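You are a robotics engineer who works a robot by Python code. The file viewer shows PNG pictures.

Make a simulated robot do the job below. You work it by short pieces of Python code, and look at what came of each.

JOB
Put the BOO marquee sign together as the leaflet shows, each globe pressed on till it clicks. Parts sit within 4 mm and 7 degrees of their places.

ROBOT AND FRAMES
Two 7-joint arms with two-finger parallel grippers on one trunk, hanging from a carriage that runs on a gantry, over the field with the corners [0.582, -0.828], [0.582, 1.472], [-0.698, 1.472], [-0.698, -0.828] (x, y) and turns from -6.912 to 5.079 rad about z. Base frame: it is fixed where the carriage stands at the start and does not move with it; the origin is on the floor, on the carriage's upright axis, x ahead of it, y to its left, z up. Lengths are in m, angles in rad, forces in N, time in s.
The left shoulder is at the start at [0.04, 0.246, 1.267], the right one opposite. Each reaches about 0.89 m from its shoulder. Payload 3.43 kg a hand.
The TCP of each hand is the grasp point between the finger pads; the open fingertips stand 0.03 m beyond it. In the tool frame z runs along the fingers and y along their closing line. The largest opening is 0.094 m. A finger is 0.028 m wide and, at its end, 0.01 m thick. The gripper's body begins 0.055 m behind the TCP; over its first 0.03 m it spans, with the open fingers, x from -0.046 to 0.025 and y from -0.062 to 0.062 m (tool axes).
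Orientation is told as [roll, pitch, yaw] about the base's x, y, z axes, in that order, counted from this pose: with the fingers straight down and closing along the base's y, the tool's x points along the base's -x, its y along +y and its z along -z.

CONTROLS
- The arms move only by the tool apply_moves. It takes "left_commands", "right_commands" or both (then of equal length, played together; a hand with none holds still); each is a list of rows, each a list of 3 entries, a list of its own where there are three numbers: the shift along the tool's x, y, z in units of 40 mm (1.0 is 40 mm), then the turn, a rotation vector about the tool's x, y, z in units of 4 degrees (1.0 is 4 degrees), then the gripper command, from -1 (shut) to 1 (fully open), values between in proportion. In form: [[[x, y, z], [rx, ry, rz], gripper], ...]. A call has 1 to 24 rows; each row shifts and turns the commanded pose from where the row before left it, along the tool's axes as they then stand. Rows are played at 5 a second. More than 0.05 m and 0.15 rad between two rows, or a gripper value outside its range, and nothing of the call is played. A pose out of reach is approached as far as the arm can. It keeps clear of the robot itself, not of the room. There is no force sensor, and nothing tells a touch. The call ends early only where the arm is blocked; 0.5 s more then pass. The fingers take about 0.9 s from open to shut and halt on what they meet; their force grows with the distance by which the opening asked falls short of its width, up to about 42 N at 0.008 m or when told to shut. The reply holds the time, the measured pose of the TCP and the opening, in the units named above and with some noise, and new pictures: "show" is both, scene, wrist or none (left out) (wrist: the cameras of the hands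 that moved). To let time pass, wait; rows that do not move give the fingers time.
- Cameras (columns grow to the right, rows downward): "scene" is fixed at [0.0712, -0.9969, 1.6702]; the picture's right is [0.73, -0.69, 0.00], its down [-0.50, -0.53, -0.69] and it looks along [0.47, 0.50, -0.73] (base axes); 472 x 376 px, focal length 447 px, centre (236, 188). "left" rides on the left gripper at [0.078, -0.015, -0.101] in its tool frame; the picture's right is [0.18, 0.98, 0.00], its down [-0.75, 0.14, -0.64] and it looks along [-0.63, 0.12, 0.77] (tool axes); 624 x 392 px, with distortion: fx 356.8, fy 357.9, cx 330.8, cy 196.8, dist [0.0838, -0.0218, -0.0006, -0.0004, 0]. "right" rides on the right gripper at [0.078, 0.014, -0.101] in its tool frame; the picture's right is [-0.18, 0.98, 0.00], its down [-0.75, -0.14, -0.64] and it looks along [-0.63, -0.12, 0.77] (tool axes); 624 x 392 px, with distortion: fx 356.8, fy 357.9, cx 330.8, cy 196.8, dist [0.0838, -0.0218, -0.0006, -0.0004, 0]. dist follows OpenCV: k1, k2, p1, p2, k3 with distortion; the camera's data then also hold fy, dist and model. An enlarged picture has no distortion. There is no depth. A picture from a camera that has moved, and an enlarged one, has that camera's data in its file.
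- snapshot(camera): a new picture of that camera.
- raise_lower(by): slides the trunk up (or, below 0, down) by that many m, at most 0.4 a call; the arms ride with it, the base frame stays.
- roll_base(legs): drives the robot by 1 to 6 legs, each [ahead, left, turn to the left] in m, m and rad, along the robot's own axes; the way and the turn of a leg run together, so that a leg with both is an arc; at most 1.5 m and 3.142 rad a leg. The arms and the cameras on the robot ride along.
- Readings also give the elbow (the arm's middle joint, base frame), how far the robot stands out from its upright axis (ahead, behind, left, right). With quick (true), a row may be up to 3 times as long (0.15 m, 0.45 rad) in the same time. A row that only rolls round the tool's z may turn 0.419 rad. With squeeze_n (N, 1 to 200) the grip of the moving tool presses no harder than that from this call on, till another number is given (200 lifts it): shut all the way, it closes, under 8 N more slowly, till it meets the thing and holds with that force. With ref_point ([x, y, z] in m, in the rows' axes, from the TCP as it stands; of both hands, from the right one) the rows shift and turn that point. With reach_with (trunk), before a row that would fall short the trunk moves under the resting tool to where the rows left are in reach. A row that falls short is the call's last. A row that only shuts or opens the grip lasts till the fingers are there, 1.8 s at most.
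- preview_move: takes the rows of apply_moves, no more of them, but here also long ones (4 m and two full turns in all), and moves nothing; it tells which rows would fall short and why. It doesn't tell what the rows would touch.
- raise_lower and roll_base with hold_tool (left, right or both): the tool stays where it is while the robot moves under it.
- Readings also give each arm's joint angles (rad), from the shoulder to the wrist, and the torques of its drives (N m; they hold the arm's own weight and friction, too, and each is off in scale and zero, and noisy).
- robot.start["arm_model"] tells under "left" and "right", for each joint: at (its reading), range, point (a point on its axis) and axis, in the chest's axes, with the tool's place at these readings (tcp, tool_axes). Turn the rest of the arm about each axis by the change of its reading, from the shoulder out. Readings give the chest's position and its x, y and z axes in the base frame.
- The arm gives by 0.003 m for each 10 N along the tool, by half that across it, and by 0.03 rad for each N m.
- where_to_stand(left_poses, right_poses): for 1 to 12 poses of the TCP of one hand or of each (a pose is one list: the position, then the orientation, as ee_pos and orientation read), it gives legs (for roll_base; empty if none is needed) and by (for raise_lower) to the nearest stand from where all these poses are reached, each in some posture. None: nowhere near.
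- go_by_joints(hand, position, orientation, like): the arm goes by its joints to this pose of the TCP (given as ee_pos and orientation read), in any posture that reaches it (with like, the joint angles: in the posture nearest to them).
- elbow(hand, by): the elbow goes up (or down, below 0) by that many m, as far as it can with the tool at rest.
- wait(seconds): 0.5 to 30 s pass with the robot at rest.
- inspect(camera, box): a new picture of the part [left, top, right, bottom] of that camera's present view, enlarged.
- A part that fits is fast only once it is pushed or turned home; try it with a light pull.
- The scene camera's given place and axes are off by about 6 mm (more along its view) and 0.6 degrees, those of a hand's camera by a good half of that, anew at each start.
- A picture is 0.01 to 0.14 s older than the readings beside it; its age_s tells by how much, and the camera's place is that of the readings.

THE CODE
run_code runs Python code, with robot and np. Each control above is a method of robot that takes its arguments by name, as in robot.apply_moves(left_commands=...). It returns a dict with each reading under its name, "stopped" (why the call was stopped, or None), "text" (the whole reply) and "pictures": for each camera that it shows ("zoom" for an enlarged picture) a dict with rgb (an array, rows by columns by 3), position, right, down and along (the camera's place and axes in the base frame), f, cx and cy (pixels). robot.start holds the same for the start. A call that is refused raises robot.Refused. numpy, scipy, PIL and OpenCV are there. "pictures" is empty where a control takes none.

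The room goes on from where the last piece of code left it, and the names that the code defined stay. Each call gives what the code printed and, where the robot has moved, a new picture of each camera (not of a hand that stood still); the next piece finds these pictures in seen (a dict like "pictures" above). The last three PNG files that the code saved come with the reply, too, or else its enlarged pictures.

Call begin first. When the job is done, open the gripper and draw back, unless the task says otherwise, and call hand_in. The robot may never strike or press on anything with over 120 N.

Request:
begin()

```text
The code runs in /workdir/runs/start0.
time_s: 0.0
left_ee_pos: [0.3174, -0.0395, 1.1652]
left_orientation: [-0.002, 0.0, -0.001]
left_gripper_width: 0.0941
left_joint angles: [2.381, 0.103, -1.796, 2.026, -1.056, 0.658, -2.705]
left_joint torques: [11.9, 5.73, 5.6, -5.65, -0.17, 0.02, 0.01]
left_elbow: [0.2799, 0.2524, 1.5086]
right_ee_pos: [0.1661, -0.6256, 1.1736]
right_orientation: [-0.001, 0.001, 0.0]
right_gripper_width: 0.094
right_joint angles: [2.375, 0.211, 1.433, 2.005, 1.115, 0.665, 2.279]
right_joint torques: [9.02, -9.57, -6.61, -5.39, 0.0, 0.02, 0.02]
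right_elbow: [0.2629, -0.3463, 1.5044]
trunk travel left (down, up): [-0.5, 0.281]
robot x, y, heading: [0.0011, -0.0012, -0.003]
stands out: [0.371, 0.094, 0.324, 0.688]
chest position: [0.0002, -0.0, 1.2671]
chest axes: [[1.0, 0.0, 0.0], [0.0, 1.0, 0.0], [0.0, 0.0, 1.0]]
at 0 s; pictures: scene, right, left
```

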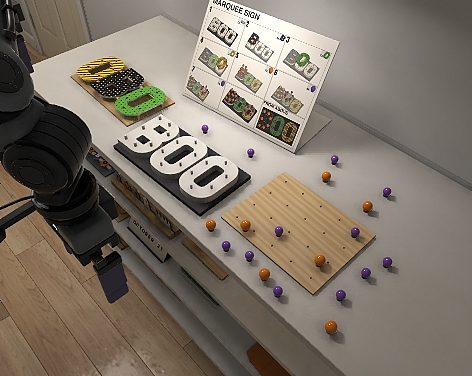

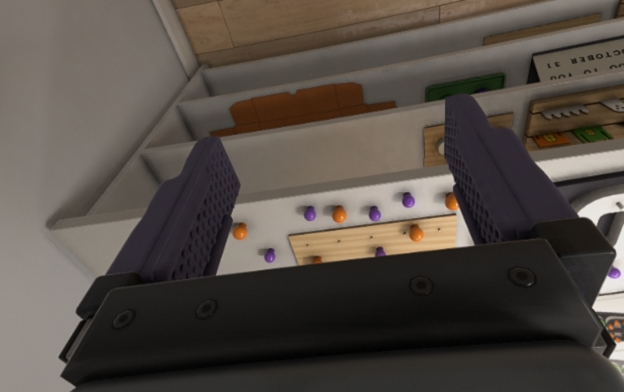

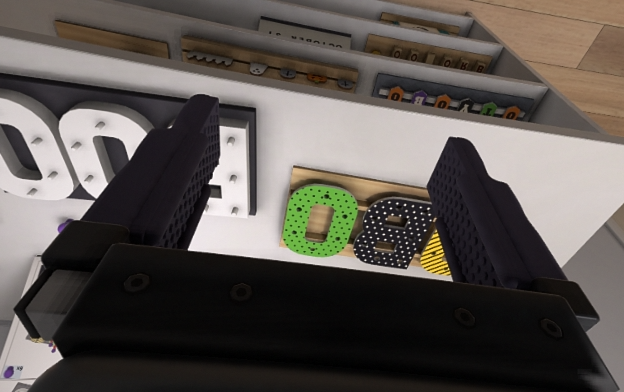

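```python
r=robot.inspect(camera="scene", box=[180,0,345,160])
from PIL import Image
Image.fromarray(r['pictures']['zoom']['rgb']).save('a.png')
print(r['pictures']['zoom']['rgb'].shape)
r=robot.inspect(camera="scene", box=[60,45,260,225])
Image.fromarray(r['pictures']['zoom']['rgb']).save('b.png')
r=robot.inspect(camera="scene", box=[195,140,410,345])
Image.fromarray(r['pictures']['zoom']['rgb']).save('c.png')
print(robot.start.keys())
print(robot.start['arm_model'])
for k,v in robot.start['pictures'].items(): print(k,{a:b for a,b in v.items() if a!='rgb'})
```

```text
(376, 472, 3)
dict_keys(['stopped', 'text', 'time_s', 'left_ee_pos', 'left_orientation', 'left_gripper_width', 'left_joint angles', 'left_joint torques', 'left_elbow', 'right_ee_pos', 'right_orientation', 'right_gripper_width', 'right_joint angles', 'right_joint torques', 'right_elbow', 'trunk travel left (down, up)', 'robot x, y, heading', 'stands out', 'chest position', 'chest axes', 'pictures', 'arm_model'])
{'left': {'at': [2.3815, 0.10297, -1.79542, 2.02668, -1.0554, 0.65834, -2.70491], 'range': [[-1.15192, 2.96706], [-0.40143, 2.56563], [-2.56563, 2.56563], [0.03491, 2.51327], [-1.46608, 1.46608], [-2.00713, 2.00713], [-3.00197, 3.00197]], 'point': [[0.04, 0.1732, 0.0], [0.04, 0.2462, 0.0], [0.1097, 0.2566, 0.0733], [0.2794, 0.2507, 0.2417], [0.275, -0.019, 0.1505], [0.3183, -0.0392, 0.0886], [0.3183, -0.0392, 0.0336]], 'axis': [[0.0, -1.0, 0.0], [-0.7247, 0.0, 0.689], [-0.6854, -0.1028, -0.7209], [0.6907, 0.2216, -0.6883], [-0.7169, 0.3347, -0.6116], [0.4229, 0.9062, 0.0002], [0.0002, -0.0003, 1.0]], 'slides': [False, False, False, False, False, False, False], 'tcp': [0.3183, -0.0392, -0.1014], 'tool_axes': [[-1.0, 0.0001, 0.0002], [0.0001, 1.0, 0.0003], [-0.0002, 0.0003, -1.0]]}, 'right': {'at':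 [2.37522, 0.21101, 1.43309, 2.00486, 1.11561, 0.66514, 2.27957], 'range': [[-1.15192, 2.96706], [-0.40143, 2.56563], [-2.56563, 2.56563], [0.03491, 2.51327], [-1.46608, 1.46608], [-2.00713, 2.00713], [-3.00197, 3.00197]], 'point': [[0.04, -0.1732, 0.0], [0.04, -0.2462, 0.0], [0.1089, -0.2675, 0.0716], [0.2622, -0.3474, 0.237], [0.1351, -0.5899, 0.1585], [0.1665, -0.6265, 0.0969], [0.1664, -0.6265, 0.0419]], 'axis': [[0.0, -1.0, 0.0], [0.7204, 0.0, -0.6936], [0.6782, -0.2095, 0.7044], [0.6936, -0.1343, -0.7077], [0.5132, -0.5974, 0.6163], [0.759, 0.6511, -0.0008], [-0.0014, 0.0003, -1.0]], 'slides': [False, False, False, False, False, False, False], 'tcp': [0.1662, -0.6264, -0.0931], 'tool_axes': [[-1.0, -0.0004, 0.0014], [-0.0004, 1.0, 0.0003], [-0.0014, 0.0003, -1.0]]}}
scene {'position': array([ 0.0712, -0.9969,  1.6702]), 'right': array([ 0.7263, -0.6874,  0.    ]), 'down': array([-0.5   , -0.5282, -0.6863]), 'along': array([ 0.4718,  0.4984, -0.7273]), 'f': 447.3, 'cx': 236.0, 'cy': 188.0, 'age_s': 0.056}
right {'position': array([ 0.0891, -0.6128,  1.2761]), 'right': array([1.834e-01, 9.831e-01, 2.000e-04]), 'down': array([ 0.7546, -0.1409,  0.6408]), 'along': array([ 0.63  , -0.1174, -0.7677]), 'f': 356.8, 'cx': 330.8, 'cy': 196.8, 'fy': 357.9, 'dist': array([ 0.0838, -0.0218, -0.0006, -0.0004,  0.    ]), 'model': 'radial', 'age_s': 0.029}
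left {'position': array([ 0.2411, -0.0543,  1.2664]), 'right': array([-0.184 ,  0.9829,  0.0017]), 'down': array([0.7538, 0.14  , 0.642 ]), 'along': array([ 0.6308,  0.1194, -0.7667]), 'f': 356.8, 'cx': 330.8, 'cy': 196.8, 'fy': 357.9, 'dist': array([ 0.0838, -0.0218, -0.0006, -0.0004,  0.    ]), 'model': 'radial', 'age_s': 0.032}
at 0 s; pictures: a.png, b.png, c.png
```

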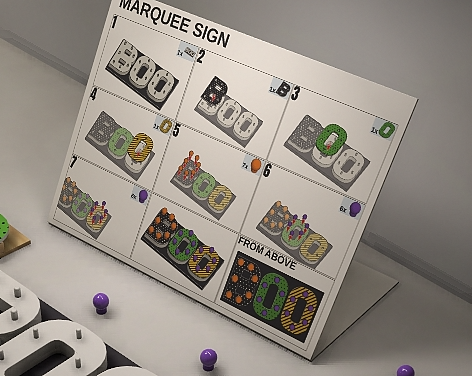

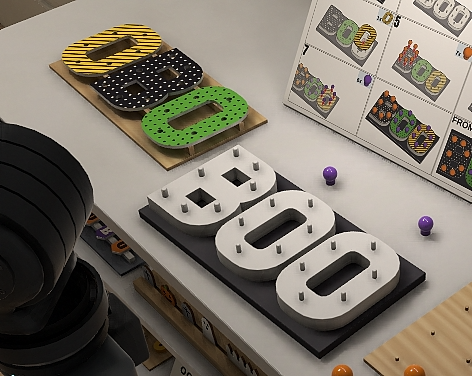

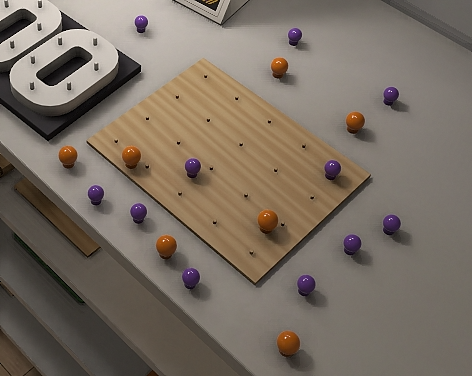

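```python
import cv2
def zoom(cam, box, name=None, scale=2):
    r=robot.inspect(camera=cam, box=[int(b) for b in box])
    p=r['pictures']['zoom']
    if name:
        im=Image.fromarray(p['rgb'])
        if scale!=1: im=im.resize((int(im.width*scale),int(im.height*scale)),Image.LANCZOS)
        im.save(name)
    return p
p=zoom('scene',[200,0,279,63],'a.png')
print({a:b for a,b in p.items() if a!='rgb'})
zoom('scene',[255,22,334,85],'b.png')
zoom('scene',[180,40,259,103],'c.png')
```

```text
{'position': array([ 0.0712, -0.9969,  1.6702]), 'right': array([ 0.7263, -0.6874,  0.    ]), 'down': array([-0.5   , -0.5282, -0.6863]), 'along': array([ 0.4718,  0.4984, -0.7273]), 'f': 2669.8, 'cx': 215.1, 'cy': 1122.0, 'age_s': 0.056}
at 0 s; pictures: a.png, b.png, c.png
```

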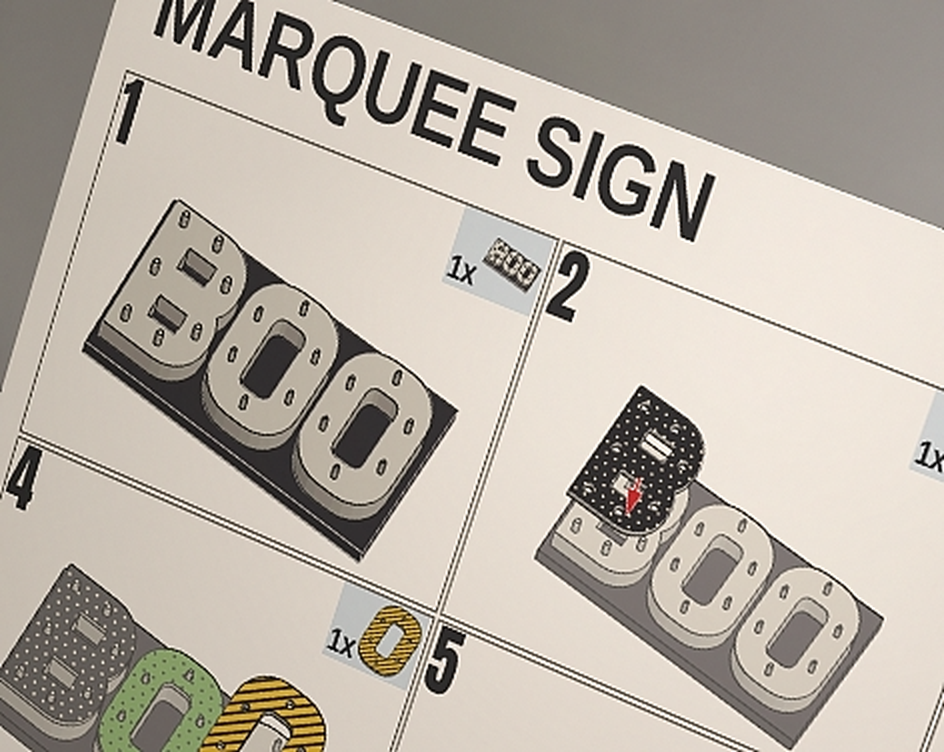

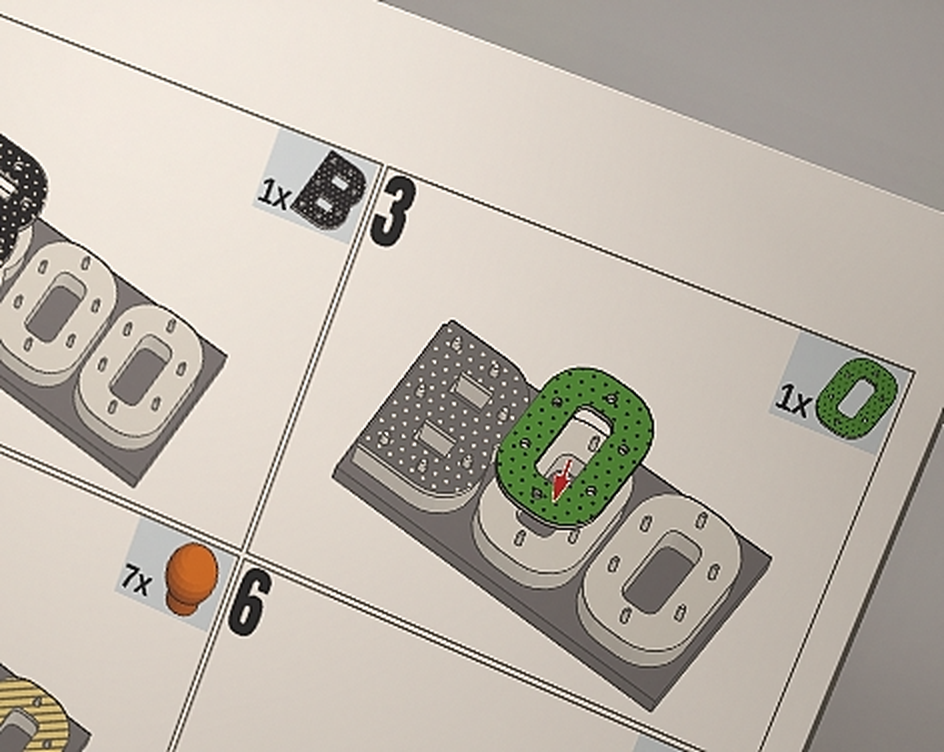

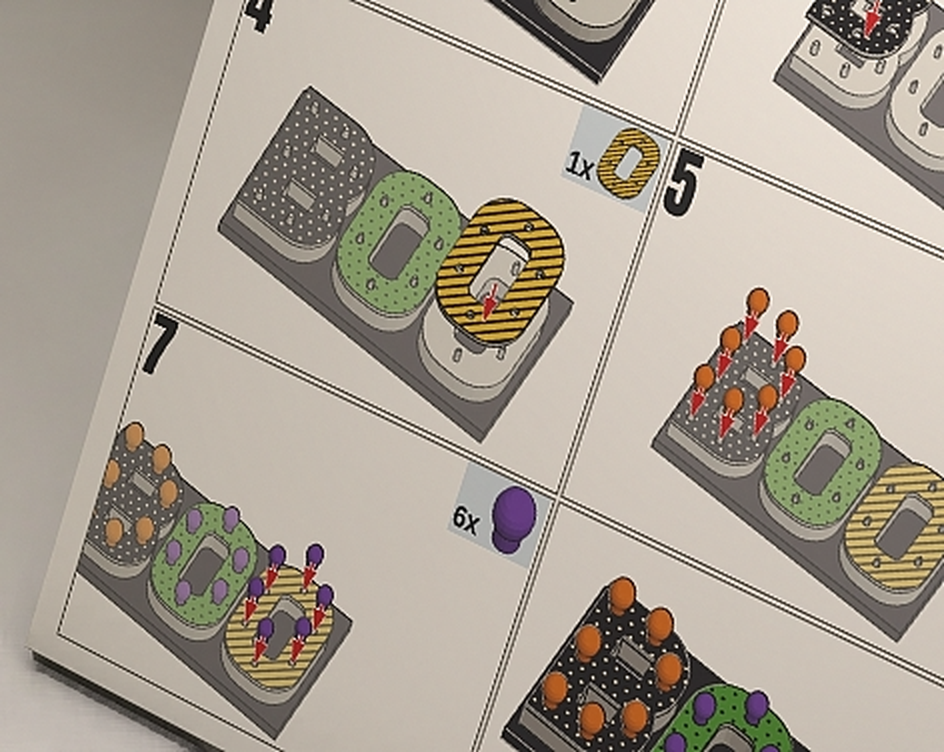

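```python
zoom('scene',[245,60,324,123],'a.png')
zoom('scene',[240,92,319,155],'b.png')
zoom('scene',[185,65,264,128],'c.png')
```

```text
at 0 s; pictures: a.png, b.png, c.png
```

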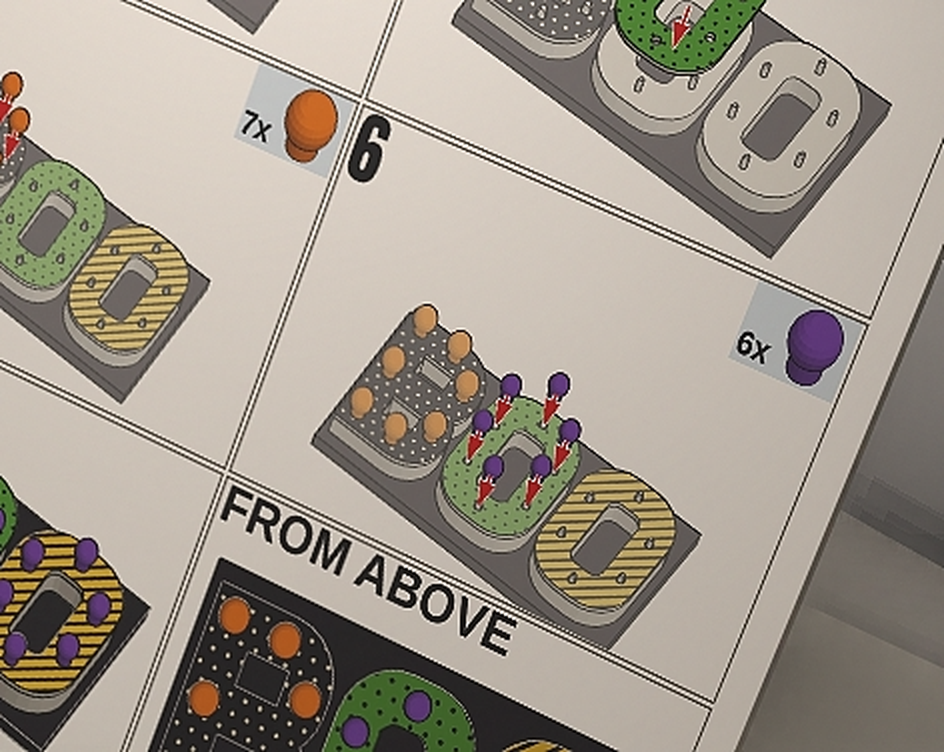

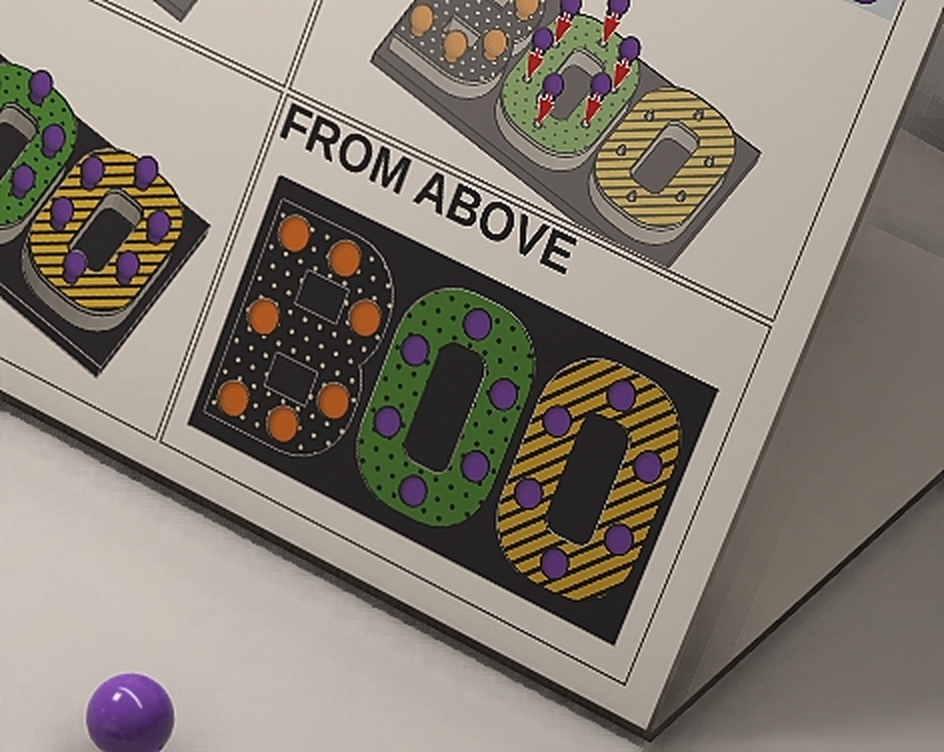

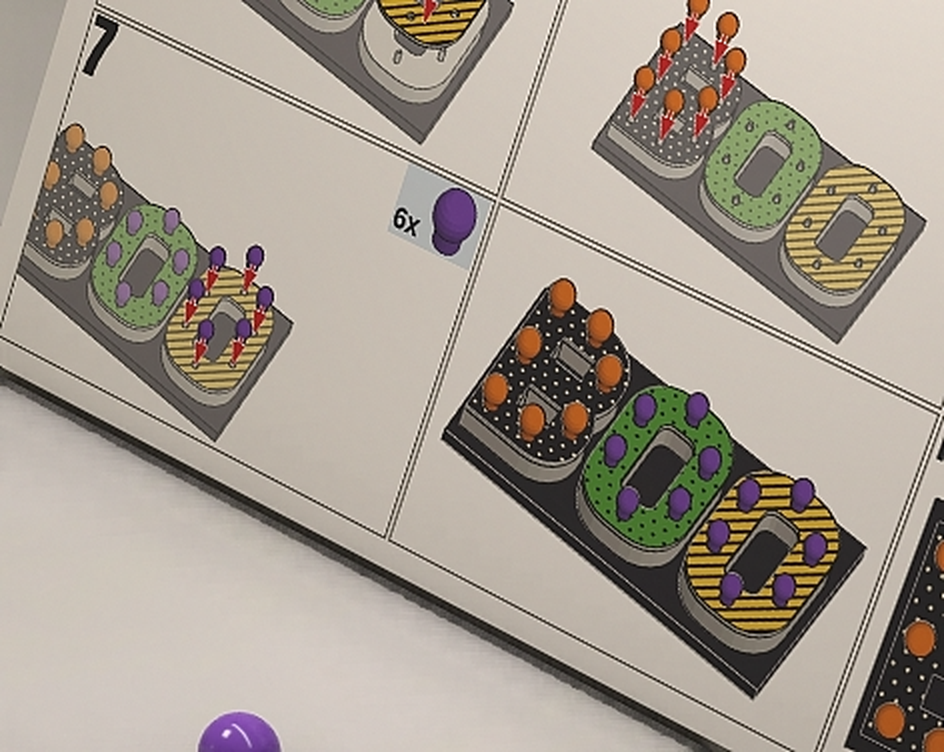

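```python
zoom('scene',[68,48,178,135],'a.png')
zoom('scene',[108,105,208,185],'b.png')
zoom('scene',[160,140,260,220],'c.png')
```

```text
at 0 s; pictures: a.png, b.png, c.png
```

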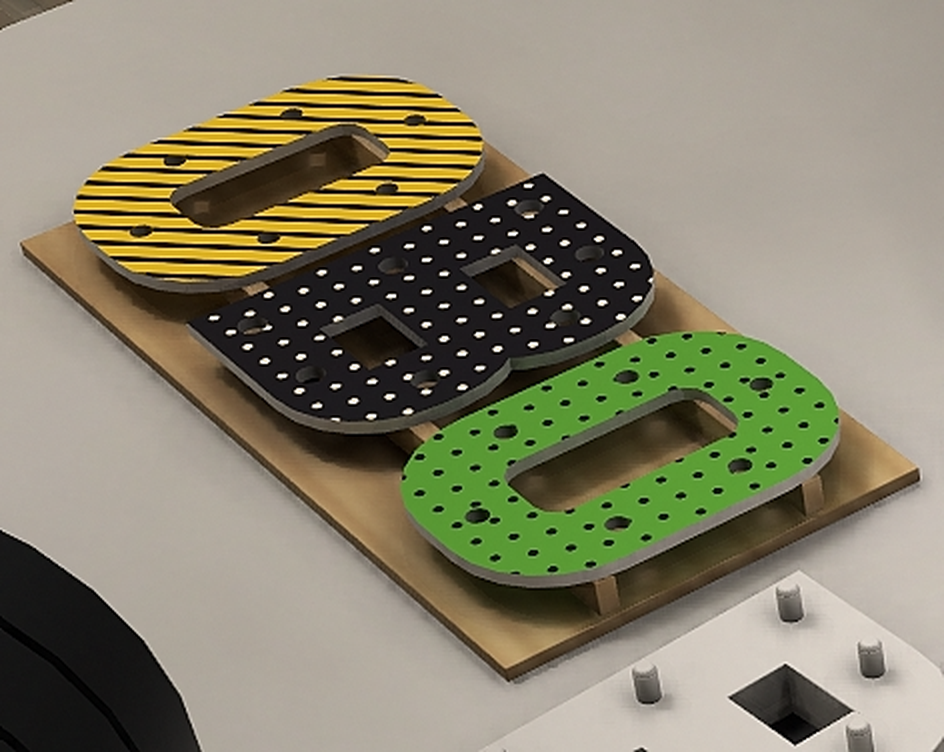

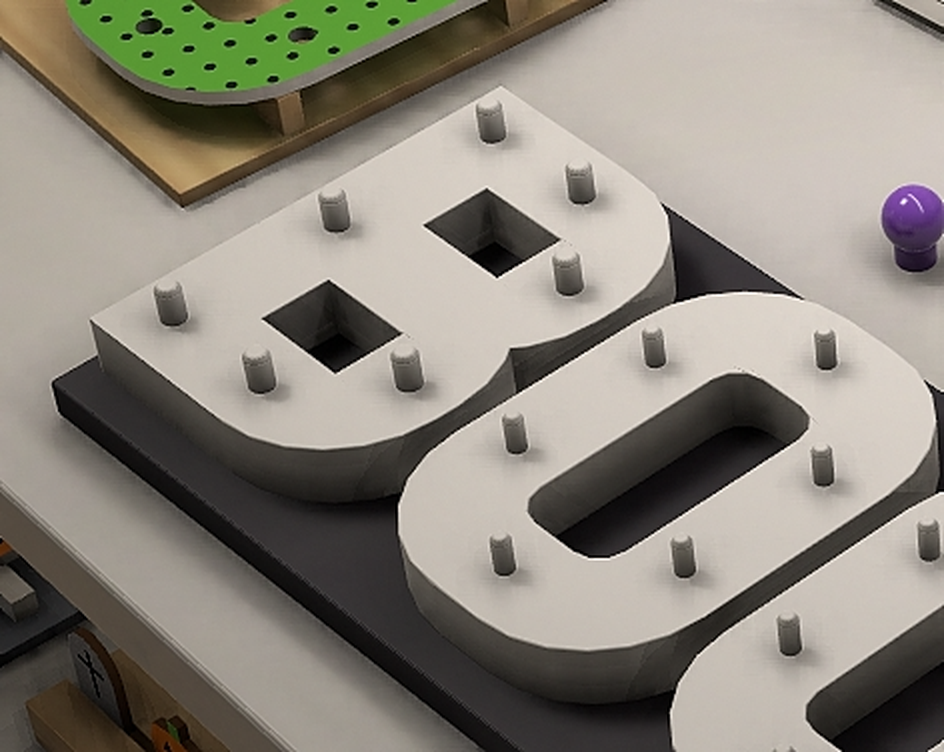

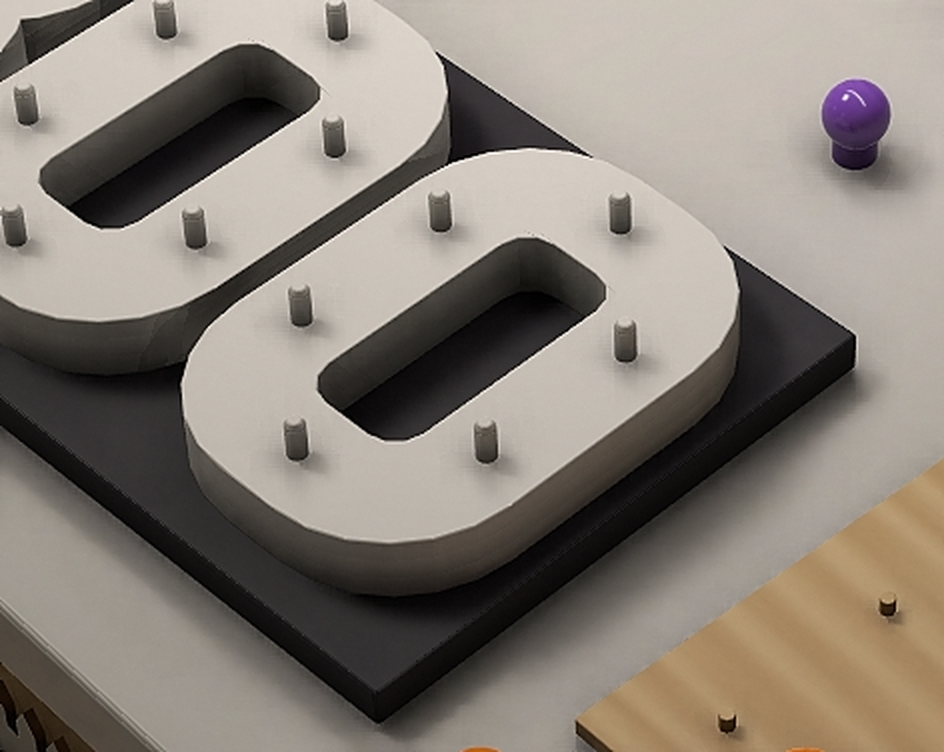

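```python
zoom('scene',[200,210,290,300],'a.png')
zoom('scene',[300,215,400,310],'b.png')
zoom('left',[270,150,470,290],'c.png')
```

```text
at 0 s; pictures: a.png, b.png, c.png
```

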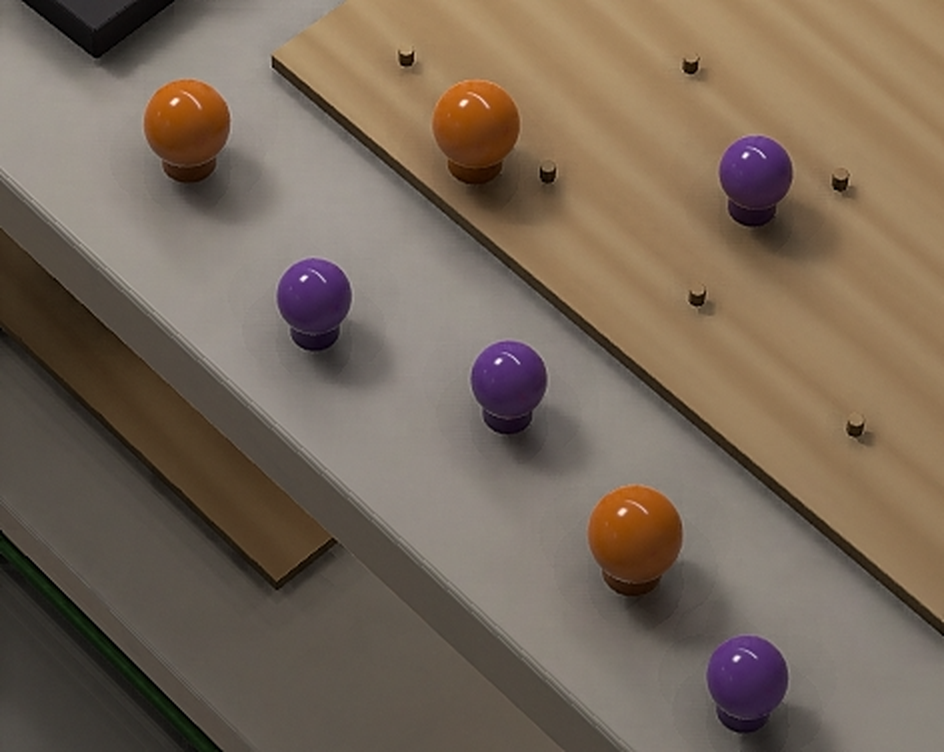

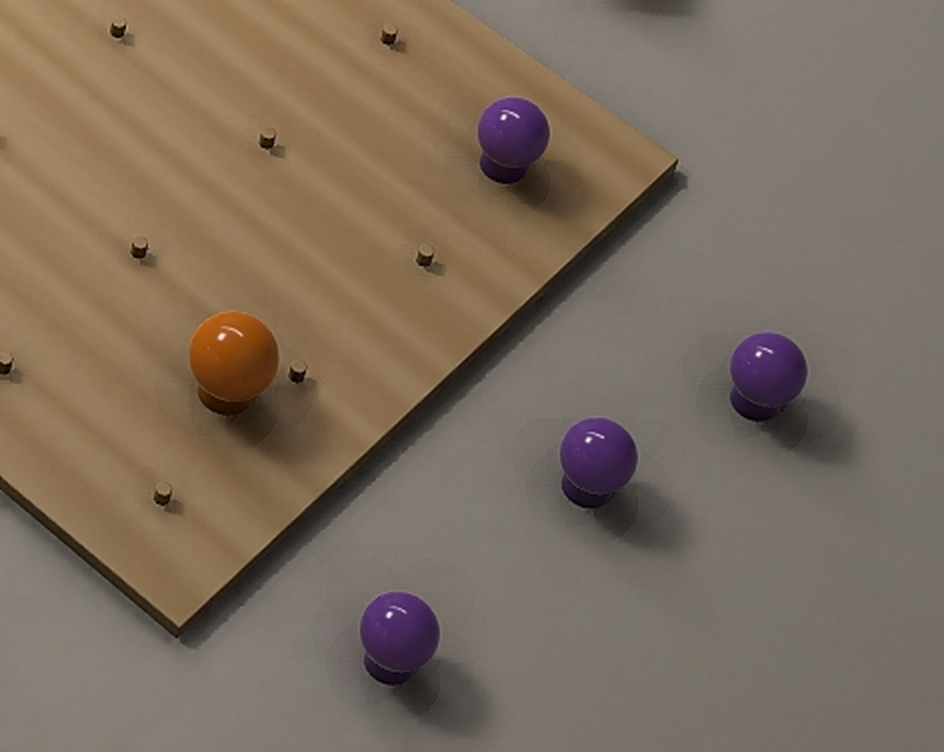

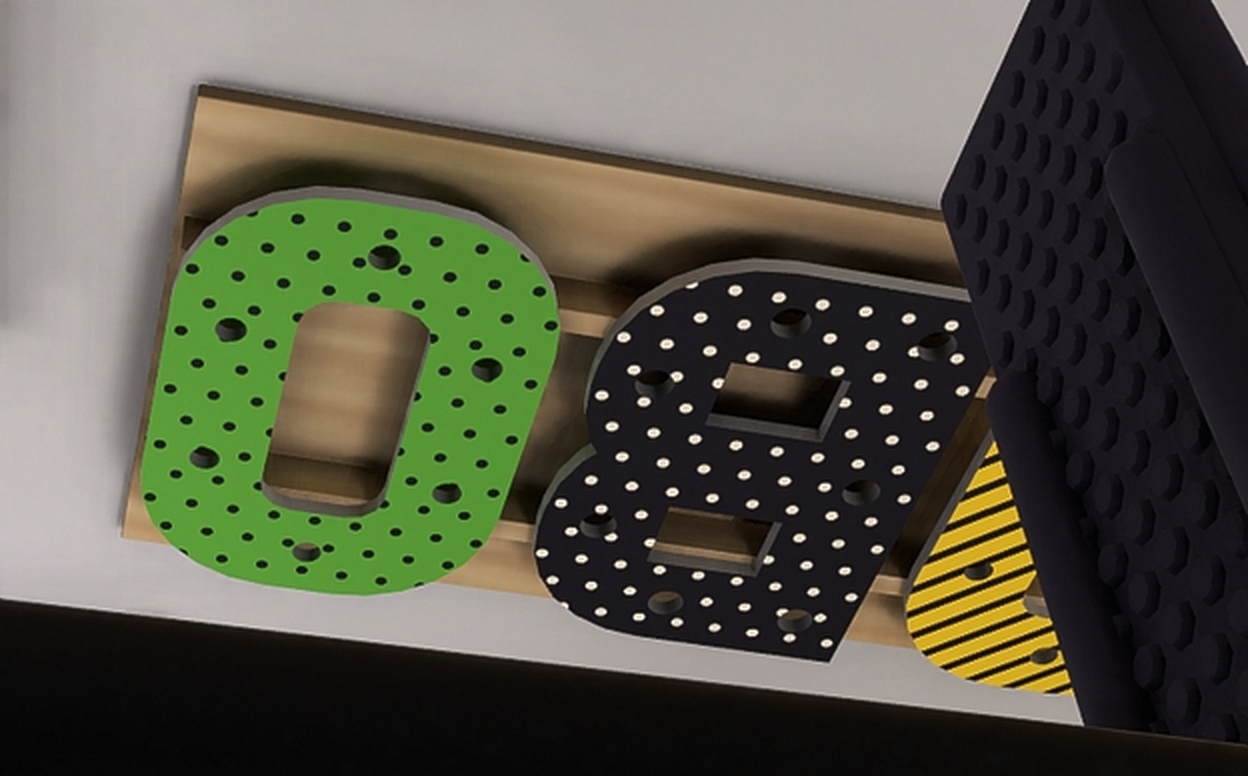

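```python
from scipy.spatial.transform import Rotation as Rot
from scipy.optimize import least_squares
np.set_printoptions(precision=4,suppress=True,linewidth=160)
def camR(p): 
    M=np.array([p['right'],p['down'],p['along']],float).T
    U,S,Vt=np.linalg.svd(M); return U@Vt
def Kmat(p): return np.array([[p['f'],0,p['cx']],[0,p.get('fy',p['f']),p['cy']],[0,0,1.]])
def ray(p,u,v):
    if 'dist' in p and p['dist'] is not None:
        x,y=cv2.undistortPoints(np.array([[[u,v]]],float),Kmat(p),np.array(p['dist'],float))[0,0]
    else: x,y=(u-p['cx'])/p['f'],(v-p['cy'])/p.get('fy',p['f'])
    d=camR(p)@np.array([x,y,1.]); return np.array(p['position'],float),d/np.linalg.norm(d)
def hit(p,u,v,z):
    o,d=ray(p,u,v); return o+d*(z-o[2])/d[2]
def proj(p,X):
    X=np.atleast_2d(X).astype(float); Y=(X-np.array(p['position']))@camR(p)
    D=np.array(p['dist'],float) if 'dist' in p and p['dist'] is not None else np.zeros(5)
    return cv2.projectPoints(Y,np.zeros(3),np.zeros(3),Kmat(p),D)[0][:,0]
def tri(rays):
    A=np.zeros((3,3));b=np.zeros(3)
    for o,d in rays:
        M=np.eye(3)-np.outer(d,d);A+=M;b+=M@o
    X=np.linalg.solve(A,b)
    return X,[np.linalg.norm(np.cross(X-o,d)) for o,d in rays]
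ps=zoom('scene',[68,48,178,135]); pl=zoom('left',[270,150,470,290])
print({a:b for a,b in pl.items() if a!='rgb'})
S=[(477,516),(617,523),(740,466),(761,384),(625,376),(505,431),(21,243),(507,669),(919,470),(542,173)]
L=[(384,257),(231,329),(204,457),(306,551),(447,493),(486,369),None,(200,96),(122,537),(830,661)]
for s,l in zip(S,L):
    if l: print(tri([ray(ps,s[0]/2,s[1]/2),ray(pl,l[0]/2,l[1]/2)]))
```

```text
{'position': array([ 0.2411, -0.0543,  1.2664]), 'right': array([-0.184 ,  0.9829,  0.0017]), 'down': array([0.7538, 0.14  , 0.642 ]), 'along': array([ 0.6308,  0.1194, -0.7667]), 'f': 998.0, 'cx': 204.3, 'cy': 130.0, 'age_s': 0.032}
(array([0.5623, 0.0001, 0.8812]), [np.float64(0.0031597188341446836), np.float64(0.00315971883414483)])
(array([ 0.5951, -0.0346,  0.8799]), [np.float64(0.003405668374679623), np.float64(0.003405668374679572)])
(array([ 0.6455, -0.0356,  0.8785]), [np.float64(0.0036451366046072), np.float64(0.0036451366046071393)])
(array([ 0.6796, -0.0016,  0.8783]), [np.float64(0.004105386013544864), np.float64(0.004105386013544749)])
(array([0.6463, 0.0335, 0.88  ]), [np.float64(0.004015950130790807), np.float64(0.004015950130790734)])
(array([0.5962, 0.0338, 0.8812]), [np.float64(0.0037659791700682), np.float64(0.0037659791700681133)])
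(array([ 0.5354, -0.0515,  0.8608]), [np.float64(0.0026768692216774317), np.float64(0.0026768692216775397)])
(array([ 0.7061, -0.0551,  0.8571]), [np.float64(0.00339322104729737), np.float64(0.0033932210472974005)])
(array([0.701 , 0.1651, 0.8784]), [np.float64(0.004872013953360908), np.float64(0.004872013953360984)])
at 0 s; pictures: 017_zoom.png, 018_zoom.png
```

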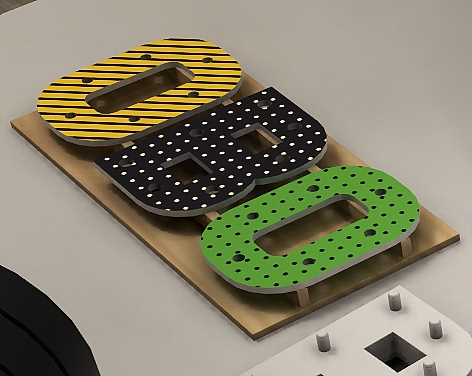

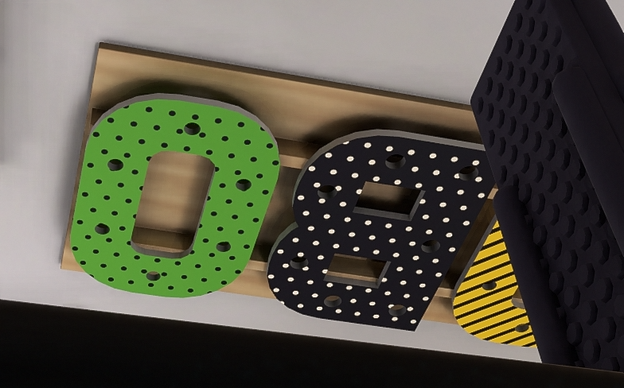

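```python
def ortho(p,z,x0,x1,y0,y1,res=0.0005,grid=0.02,name=None,ret=False):
    # picture: up = +x, left = +y
    xs=np.arange(x1,x0,-res); ys=np.arange(y1,y0,-res)
    X,Y=np.meshgrid(xs,ys,indexing='ij')
    P=np.stack([X.ravel(),Y.ravel(),np.full(X.size,z)],1)
    Yc=(P-np.array(p['position']))@camR(p)
    x=Yc[:,0]/Yc[:,2]; y=Yc[:,1]/Yc[:,2]
    if 'dist' in p and p['dist'] is not None:
        k1,k2,p1,p2,k3=p['dist']; r2=x*x+y*y; s=1+k1*r2+k2*r2*r2
        x,y=x*s+2*p1*x*y+p2*(r2+2*x*x), y*s+p1*(r2+2*y*y)+2*p2*x*y
    u=(x*p['f']+p['cx']).reshape(X.shape).astype(np.float32); v=(y*p.get('fy',p['f'])+p['cy']).reshape(X.shape).astype(np.float32)
    im=cv2.remap(np.ascontiguousarray(p['rgb']),u,v,cv2.INTER_CUBIC)
    if grid:
        im=im.copy(); ov=im.copy()
        for gx in np.arange(np.ceil(x0/grid)*grid,x1,grid):
            r=int(round((x1-gx)/res)); cv2.line(ov,(0,r),(im.shape[1],r),(0,255,255),1); cv2.putText(im,'%.2f'%gx,(2,r-2),0,0.4,(255,0,0),1);cv2.putText(ov,'%.2f'%gx,(2,r-2),0,0.4,(255,0,0),1)
        for gy in np.arange(np.ceil(y0/grid)*grid,y1,grid):
            c=int(round((y1-gy)/res)); cv2.line(ov,(c,0),(c,im.shape[0]),(0,255,255),1); cv2.putText(im,'%.2f'%gy,(c+2,12),0,0.4,(255,0,0),1);cv2.putText(ov,'%.2f'%gy,(c+2,12),0,0.4,(255,0,0),1)
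        im=cv2.addWeighted(im,0.7,ov,0.3,0)
    if name: Image.fromarray(im).save(name)
    return im
sc=robot.start['pictures']['scene']
ortho(sc,0.88,0.35,1.05,-1.05,0.45,res=0.001,grid=0.1,name='a.png')
ortho(ps,0.88,0.5,0.74,-0.1,0.32,res=0.0004,grid=0.02,name='b.png')
pb=zoom('scene',[105,105,260,222])
ortho(pb,0.885,0.46,0.72,-0.48,-0.06,res=0.0004,grid=0.02,name='c.png');
```

```text
at 0 s; pictures: a.png, b.png, c.png
```

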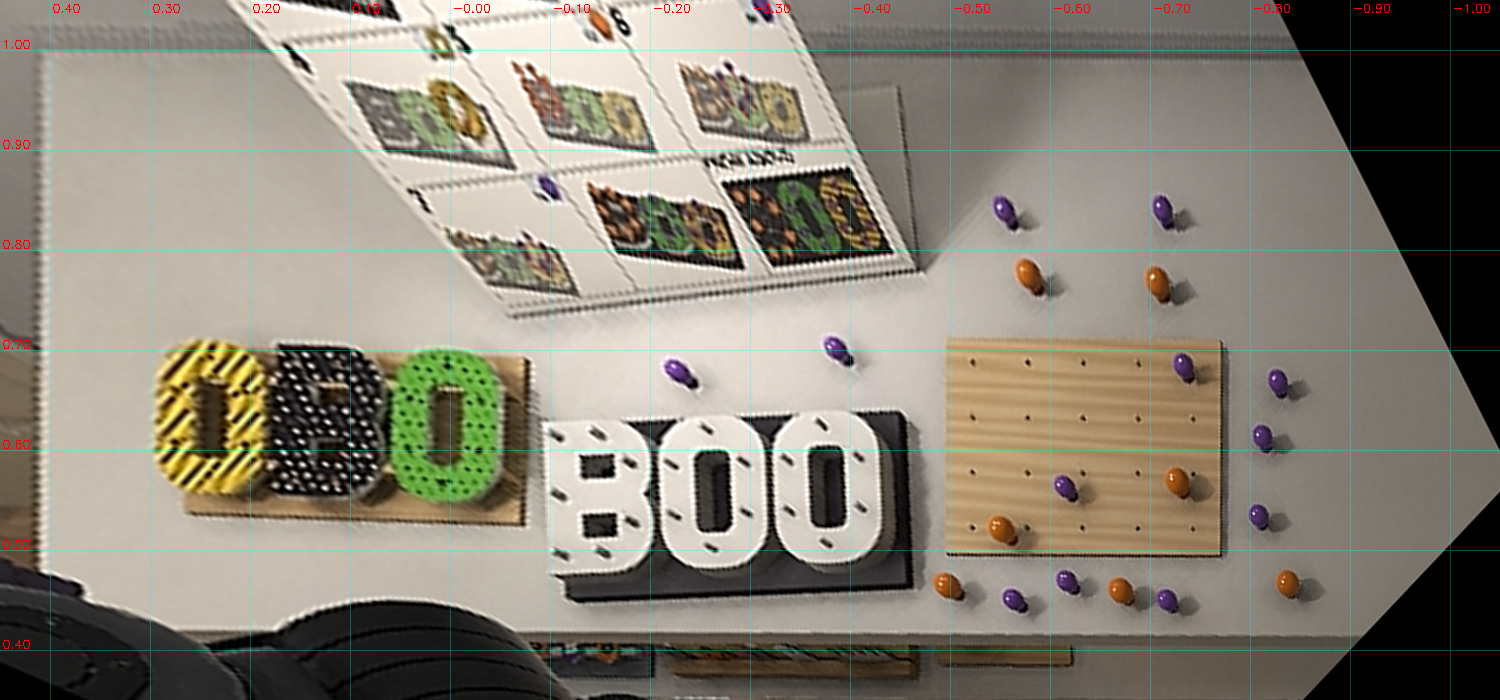

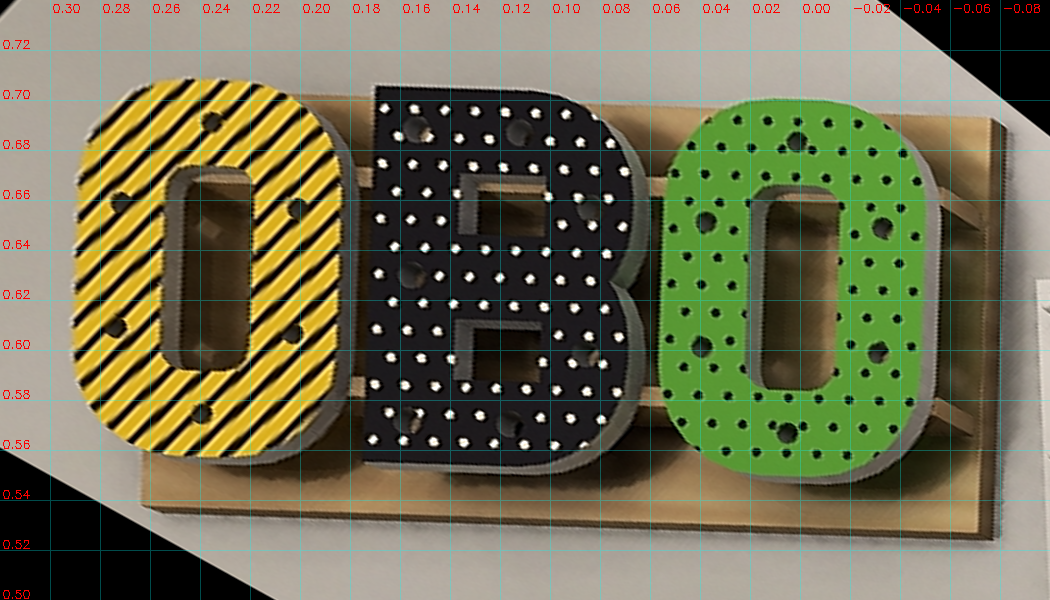

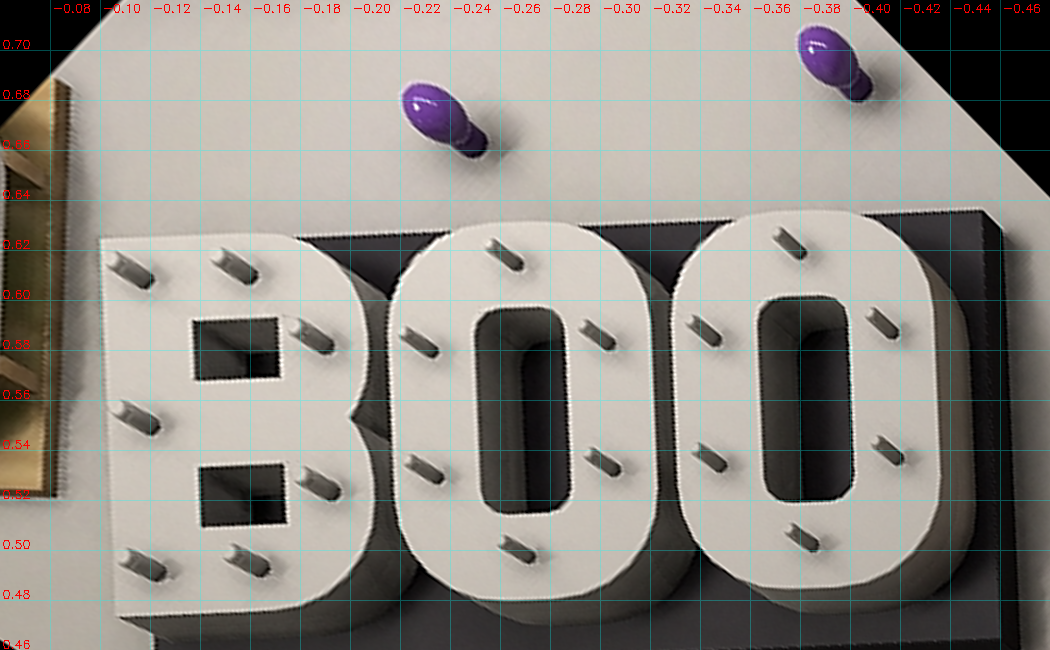

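```python
import time
R0=np.diag([-1.,1,-1])
def o2R(o): return Rot.from_euler('xyz',o).as_matrix()@R0
def R2o(R): return Rot.from_matrix(R@R0).as_euler('xyz')
t=time.time()
rs=[robot.snapshot(camera='left') for i in range(8)]
print(time.time()-t)
print(rs[0].keys()); print(rs[0]['text'])
for r in rs: print(r.get('left_ee_pos'),r.get('left_orientation'),r['pictures']['left']['position'],r['pictures']['left']['along'],r.get('time_s'))
t=time.time()
for i in range(4):
    r=robot.wait(seconds=0.5); print(r['left_ee_pos'],r['left_orientation'],r['left_joint angles'],r['left_joint torques'],r['robot x, y, heading'],r['chest position'],r['time_s'])
print(time.time()-t)
```

```text
4.760933876037598
dict_keys(['stopped', 'text', 'taken', 'pictures'])
taken
None None [ 0.2411 -0.0543  1.2664] [ 0.6308  0.1194 -0.7667] None
None None [ 0.2411 -0.0543  1.2664] [ 0.6308  0.1194 -0.7667] None
None None [ 0.2411 -0.0543  1.2664] [ 0.6308  0.1194 -0.7667] None
None None [ 0.2411 -0.0543  1.2664] [ 0.6308  0.1194 -0.7667] None
None None [ 0.2411 -0.0543  1.2664] [ 0.6308  0.1194 -0.7667] None
None None [ 0.2411 -0.0543  1.2664] [ 0.6308  0.1194 -0.7667] None
None None [ 0.2411 -0.0543  1.2664] [ 0.6308  0.1194 -0.7667] None
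None None [ 0.2411 -0.0543  1.2664] [ 0.6308  0.1194 -0.7667] None
[0.3174, -0.0395, 1.1652] [-0.002, 0.0, -0.001] [2.381, 0.103, -1.796, 2.026, -1.056, 0.658, -2.705] [12.0, 5.63, 5.74, -5.68, -0.16, 0.01, 0.02] [0.0011, -0.0012, -0.003] [0.0002, -0.0, 1.2671] 0.5
[0.3174, -0.0395, 1.1652] [-0.002, 0.0, -0.001] [2.381, 0.103, -1.796, 2.026, -1.056, 0.658, -2.705] [11.98, 5.75, 5.77, -5.57, -0.13, -0.01, 0.01] [0.0011, -0.0012, -0.003] [0.0002, -0.0, 1.2671] 1.0
[0.3174, -0.0395, 1.1652] [-0.002, 0.0, -0.001] [2.381, 0.103, -1.796, 2.026, -1.056, 0.658, -2.705] [11.78, 5.61, 5.75, -5.53, -0.13, 0.0, -0.01] [0.0011, -0.0012, -0.003] [0.0002, -0.0, 1.2671] 1.5
[0.3174, -0.0395, 1.1652] [-0.002, 0.0, -0.001] [2.381, 0.103, -1.796, 2.026, -1.056, 0.658, -2.705] [11.78, 5.63, 5.73, -5.6, -0.12, -0.01, 0.01] [0.0011, -0.0012, -0.003] [0.0002, -0.0, 1.2671] 2.0
0.8086593151092529
at 2 s; pictures: scene
```

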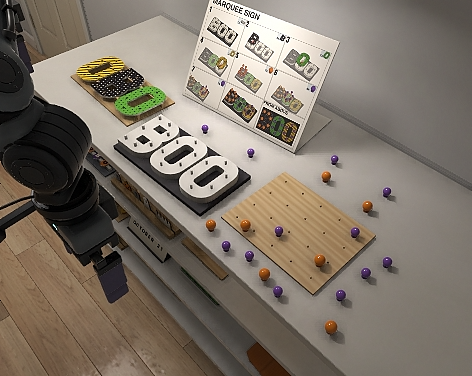

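```python
ST={'r':r}
CMD={h:[np.array(r[h+'_ee_pos'],float),o2R(r[h+'_orientation'])] for h in('left','right')}
GR={'left':1.0,'right':1.0}
LOG=[]
def g_of(w): return float(np.clip(2*w/0.094-1,-1,1))
def meas(h,r=None):
    r=r or ST['r']; return np.array(r[h+'_ee_pos'],float),o2R(r[h+'_orientation'])
def sync(h):
    CMD[h]=list(meas(h))
def rows_to(p0,Ra,p1,Rb,g,step=0.03,rstep=0.11,nmin=1):
    rv=Rot.from_matrix(Ra.T@Rb).as_rotvec()
    n=int(max(nmin,np.ceil(np.linalg.norm(p1-p0)/step-1e-6),np.ceil(np.linalg.norm(rv)/rstep-1e-6)))
    rows=[];R=Ra
    for i in range(n):
        rows.append([list(map(float,R.T@(p1-p0)/n/0.04)),list(map(float,np.degrees(rv/n)/4)),float(g)])
        R=R@Rot.from_rotvec(rv/n).as_matrix()
    return rows
def play(h,rows,**kw):
    for i in range(0,len(rows),24):
        ch=rows[i:i+24]
        r=robot.apply_moves(**{h+'_commands':ch},**kw); ST['r']=r
        p,R=CMD[h]
        for s,w,g in ch:
            p=p+R@np.array(s)*0.04; R=R@Rot.from_rotvec(np.radians(np.array(w)*4)).as_matrix()
        CMD[h]=[p,R]; GR[h]=ch[-1][2]
        if r['stopped']:
            print('STOPPED',r['stopped']); print(r['text']); sync(h); raise RuntimeError('stopped')
    return r
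def err(h):
    p,R=meas(h); return (p-CMD[h][0])*1000, np.degrees(Rot.from_matrix(R@CMD[h][1].T).as_rotvec())
def move(h,pos=None,ori=None,d=None,w=None,step=0.03,rstep=0.11,v=False,hold=0,**kw):
    p0,Ra=CMD[h]
    p1=np.array(pos,float) if pos is not None else p0.copy()
    if d is not None: p1=p1+np.array(d,float)
    Rb=Ra if ori is None else (o2R(ori) if np.ndim(ori)==1 else ori)
    g=GR[h] if w is None else g_of(w)
    rows=rows_to(p0,Ra,p1,Rb,g,step,rstep)+[[[0,0,0],[0,0,0],g]]*hold
    r=play(h,rows,**kw)
    e=err(h)
    LOG.append((h,CMD[h][0].copy(),CMD[h][1].copy(),{k:x for k,x in r.items() if k not in('pictures','text')}))
    if v or np.linalg.norm(e[0])>4: print(h,'pos',r[h+'_ee_pos'],'ori',r[h+'_orientation'],'err mm',e[0].round(1),'deg',e[1].round(2),'w',r[h+'_gripper_width'],'q',r[h+'_joint angles'])
    return r
def prev(h,wps):
    p,R=CMD[h]; rows=[]
    for pos,ori in wps:
        Rb=o2R(ori); pos=np.array(pos,float)
        rows+=rows_to(p,R,pos,Rb,GR[h],10,10); p,R=pos,Rb
    return robot.preview_move(**{h+'_commands':rows})['text']
print(prev('left',[([0.35,0.25,1.17],[0,0,0.6]),([0.25,0.6,1.17],[0,0,1.2])]))
```

```text
left hand would fall short: row 2 (row 2: joint 1, 3, 5 at its end (1 is at the shoulder); short by 0.263 m and 0.419 rad; another posture of the arm reaches the last pose; with reach_with the robot looks for a place from which the rows are in reach)
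at 2 s; pictures: scene
```

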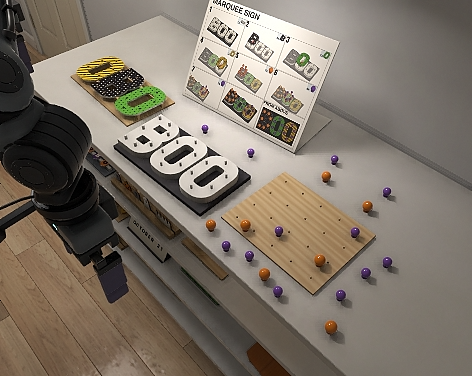

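```python
AM=robot.start['arm_model']
def fk(h,q,full=False):
    m=AM[h]; R=np.eye(3); t=np.zeros(3); ax=[];pt=[]
    for i in range(7):
        a=np.array(m['axis'][i]); a=a/np.linalg.norm(a); p=np.array(m['point'][i])
        ax.append(R@a); pt.append(R@p+t)
        Ri=Rot.from_rotvec(a*(q[i]-m['at'][i])).as_matrix()
        t=t+R@(p-Ri@p); R=R@Ri
    P=R@np.array(m['tcp'])+t; T=R@np.array(m['tool_axes']).T
    return (P,T,np.array(ax),np.array(pt)) if full else (P,T)
def jac(h,q):
    P,T,ax,pt=fk(h,q,True); return np.vstack([np.cross(ax,P-pt).T,ax.T])
def ik(h,pos,R,q0,marg=0.05):
    rg=np.array(AM[h]['range']); lo,hi=rg[:,0]+marg,rg[:,1]-marg
    q0=np.clip(q0,lo+1e-4,hi-1e-4)
    def f(q):
        P,T=fk(h,q); return np.r_[(P-pos)*10,Rot.from_matrix(T@R.T).as_rotvec(),0.003*(q-q0)]
    s=least_squares(f,q0,bounds=(lo,hi)); return s.x,np.linalg.norm(s.fun[:6])
def chest(r=None):
    r=r or ST['r']; return np.array(r['chest position']),np.array(r['chest axes']).T
def fkb(h,r=None):
    r=r or ST['r']; c,A=chest(r); P,T=fk(h,r[h+'_joint angles']); return c+A@P,A@T
print(fkb('right'))
q=np.array(r['right_joint angles'])
for base in [(0.1,0.18,1.267),(0.15,0.18,1.3)]:
  print(base)
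  for pos,yaw in [((0.63,0.24,0.91),90),((0.63,0.12,0.91),90),((0.63,0.0,0.91),90),((0.55,-0.15,0.91),90),((0.55,-0.38,0.91),90),((0.63,0.24,0.91),0),((0.55,-0.15,0.91),0),((0.55,-0.38,0.91),0),((0.55,-0.15,0.91),-90)]:
    qq,e=ik('right',np.array(pos)-base,o2R([0,0,np.radians(yaw)]),q); print(pos,yaw,qq.round(2),round(e,4),(fk('right',qq,True)[3][3]+base).round(2))
print(prev('left',[([0.35,0.25,1.17],[0,0,0]),([0.3,0.5,1.17],[0,0,0])]))
print(prev('left',[([0.35,0.25,1.17],[0,0,0]),([0.35,0.6,1.17],[0,0,0]),([0.17,0.63,1.17],[0,0,0])]))
```

```text
(array([ 0.1662, -0.6265,  1.174 ]), array([[-1.    , -0.0004, -0.0019],
       [-0.0004,  1.    , -0.0001],
       [ 0.0019, -0.0001, -1.    ]]))
(0.1, 0.18, 1.267)
(0.63, 0.24, 0.91) 90 [ 1.36 -0.35  2.52  0.08  1.42  0.74  2.95] 0.5202 [0.45 0.03 1.17]
(0.63, 0.12, 0.91) 90 [ 1.56 -0.35  2.52  0.59  1.42  0.8   2.95] 0.4203 [0.46 0.03 1.24]
(0.63, 0.0, 0.91) 90 [ 1.84 -0.35  2.52  1.33  1.08  0.48  2.24] 0.2923 [0.46 0.03 1.33]
(0.55, -0.15, 0.91) 90 [ 1.98 -0.35  2.47  1.89  0.76  0.16  1.71] 0.0 [0.45 0.03 1.38]
(0.55, -0.38, 0.91) 90 [1.7  0.1  2.04 1.42 1.11 0.19 1.6 ] 0.0 [ 0.47 -0.13  1.29]
(0.63, 0.24, 0.91) 0 [ 1.52 -0.35  2.52  0.99  1.42 -0.3   2.95] 1.4827 [0.46 0.03 1.22]
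(0.55, -0.15, 0.91) 0 [ 2.03 -0.22  2.52  1.94  0.77  0.07  2.95] 0.2496 [ 0.45 -0.01  1.39]
(0.55, -0.38, 0.91) 0 [1.91 0.23 2.33 1.5  0.75 0.38 2.95] 0.0 [ 0.45 -0.17  1.35]
(0.55, -0.15, 0.91) -90 [ 1.84  0.15  2.52  2.24  1.42 -0.82  2.95] 1.2156 [ 0.47 -0.13  1.33]
(0.15, 0.18, 1.3)
(0.63, 0.24, 0.91) 90 [ 1.26 -0.35  2.52  0.08  1.42  0.72  2.95] 0.6593 [0.49 0.03 1.18]
(0.63, 0.12, 0.91) 90 [ 1.5  -0.35  2.52  0.66  1.42  0.74  2.93] 0.593 [0.51 0.03 1.25]
(0.63, 0.0, 0.91) 90 [ 1.8  -0.35  2.52  1.48  1.1   0.33  2.11] 0.3883 [0.51 0.03 1.35]
(0.55, -0.15, 0.91) 90 [ 1.93 -0.35  2.5   2.01  0.72  0.01  1.64] 0.0 [0.5  0.03 1.39]
(0.55, -0.38, 0.91) 90 [1.64 0.1  2.06 1.56 1.08 0.08 1.48] 0.0 [ 0.52 -0.13  1.31]
(0.63, 0.24, 0.91) 0 [ 1.43 -0.35  2.52  0.99  1.42 -0.29  2.95] 1.507 [0.51 0.03 1.23]
(0.55, -0.15, 0.91) 0 [ 1.95 -0.23  2.52  2.03  0.76 -0.05  2.95] 0.1886 [ 0.51 -0.01  1.4 ]
(0.55, -0.38, 0.91) 0 [1.82 0.21 2.28 1.61 0.8  0.22 2.9 ] 0.0 [ 0.51 -0.16  1.36]
(0.55, -0.15, 0.91) -90 [ 1.77  0.18  2.52  2.28  1.42 -0.8   2.95] 1.0994 [ 0.52 -0.14  1.34]
left hand would fall short: row 1, 2 (row 1: joint 1, 3, 7 at its end (1 is at the shoulder); short by 0.079 m and 0.0 rad; another posture of the arm reaches the last pose; with reach_with the robot looks for a place from which the rows are in reach)
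left hand would fall short: row 1, 2, 3 (row 1: joint 1, 3, 7 at its end (1 is at the shoulder); short by 0.079 m and 0.0 rad; another posture of the arm reaches the last pose; with reach_with the robot looks for a place from which the rows are in reach)
at 2 s; pictures: scene
```

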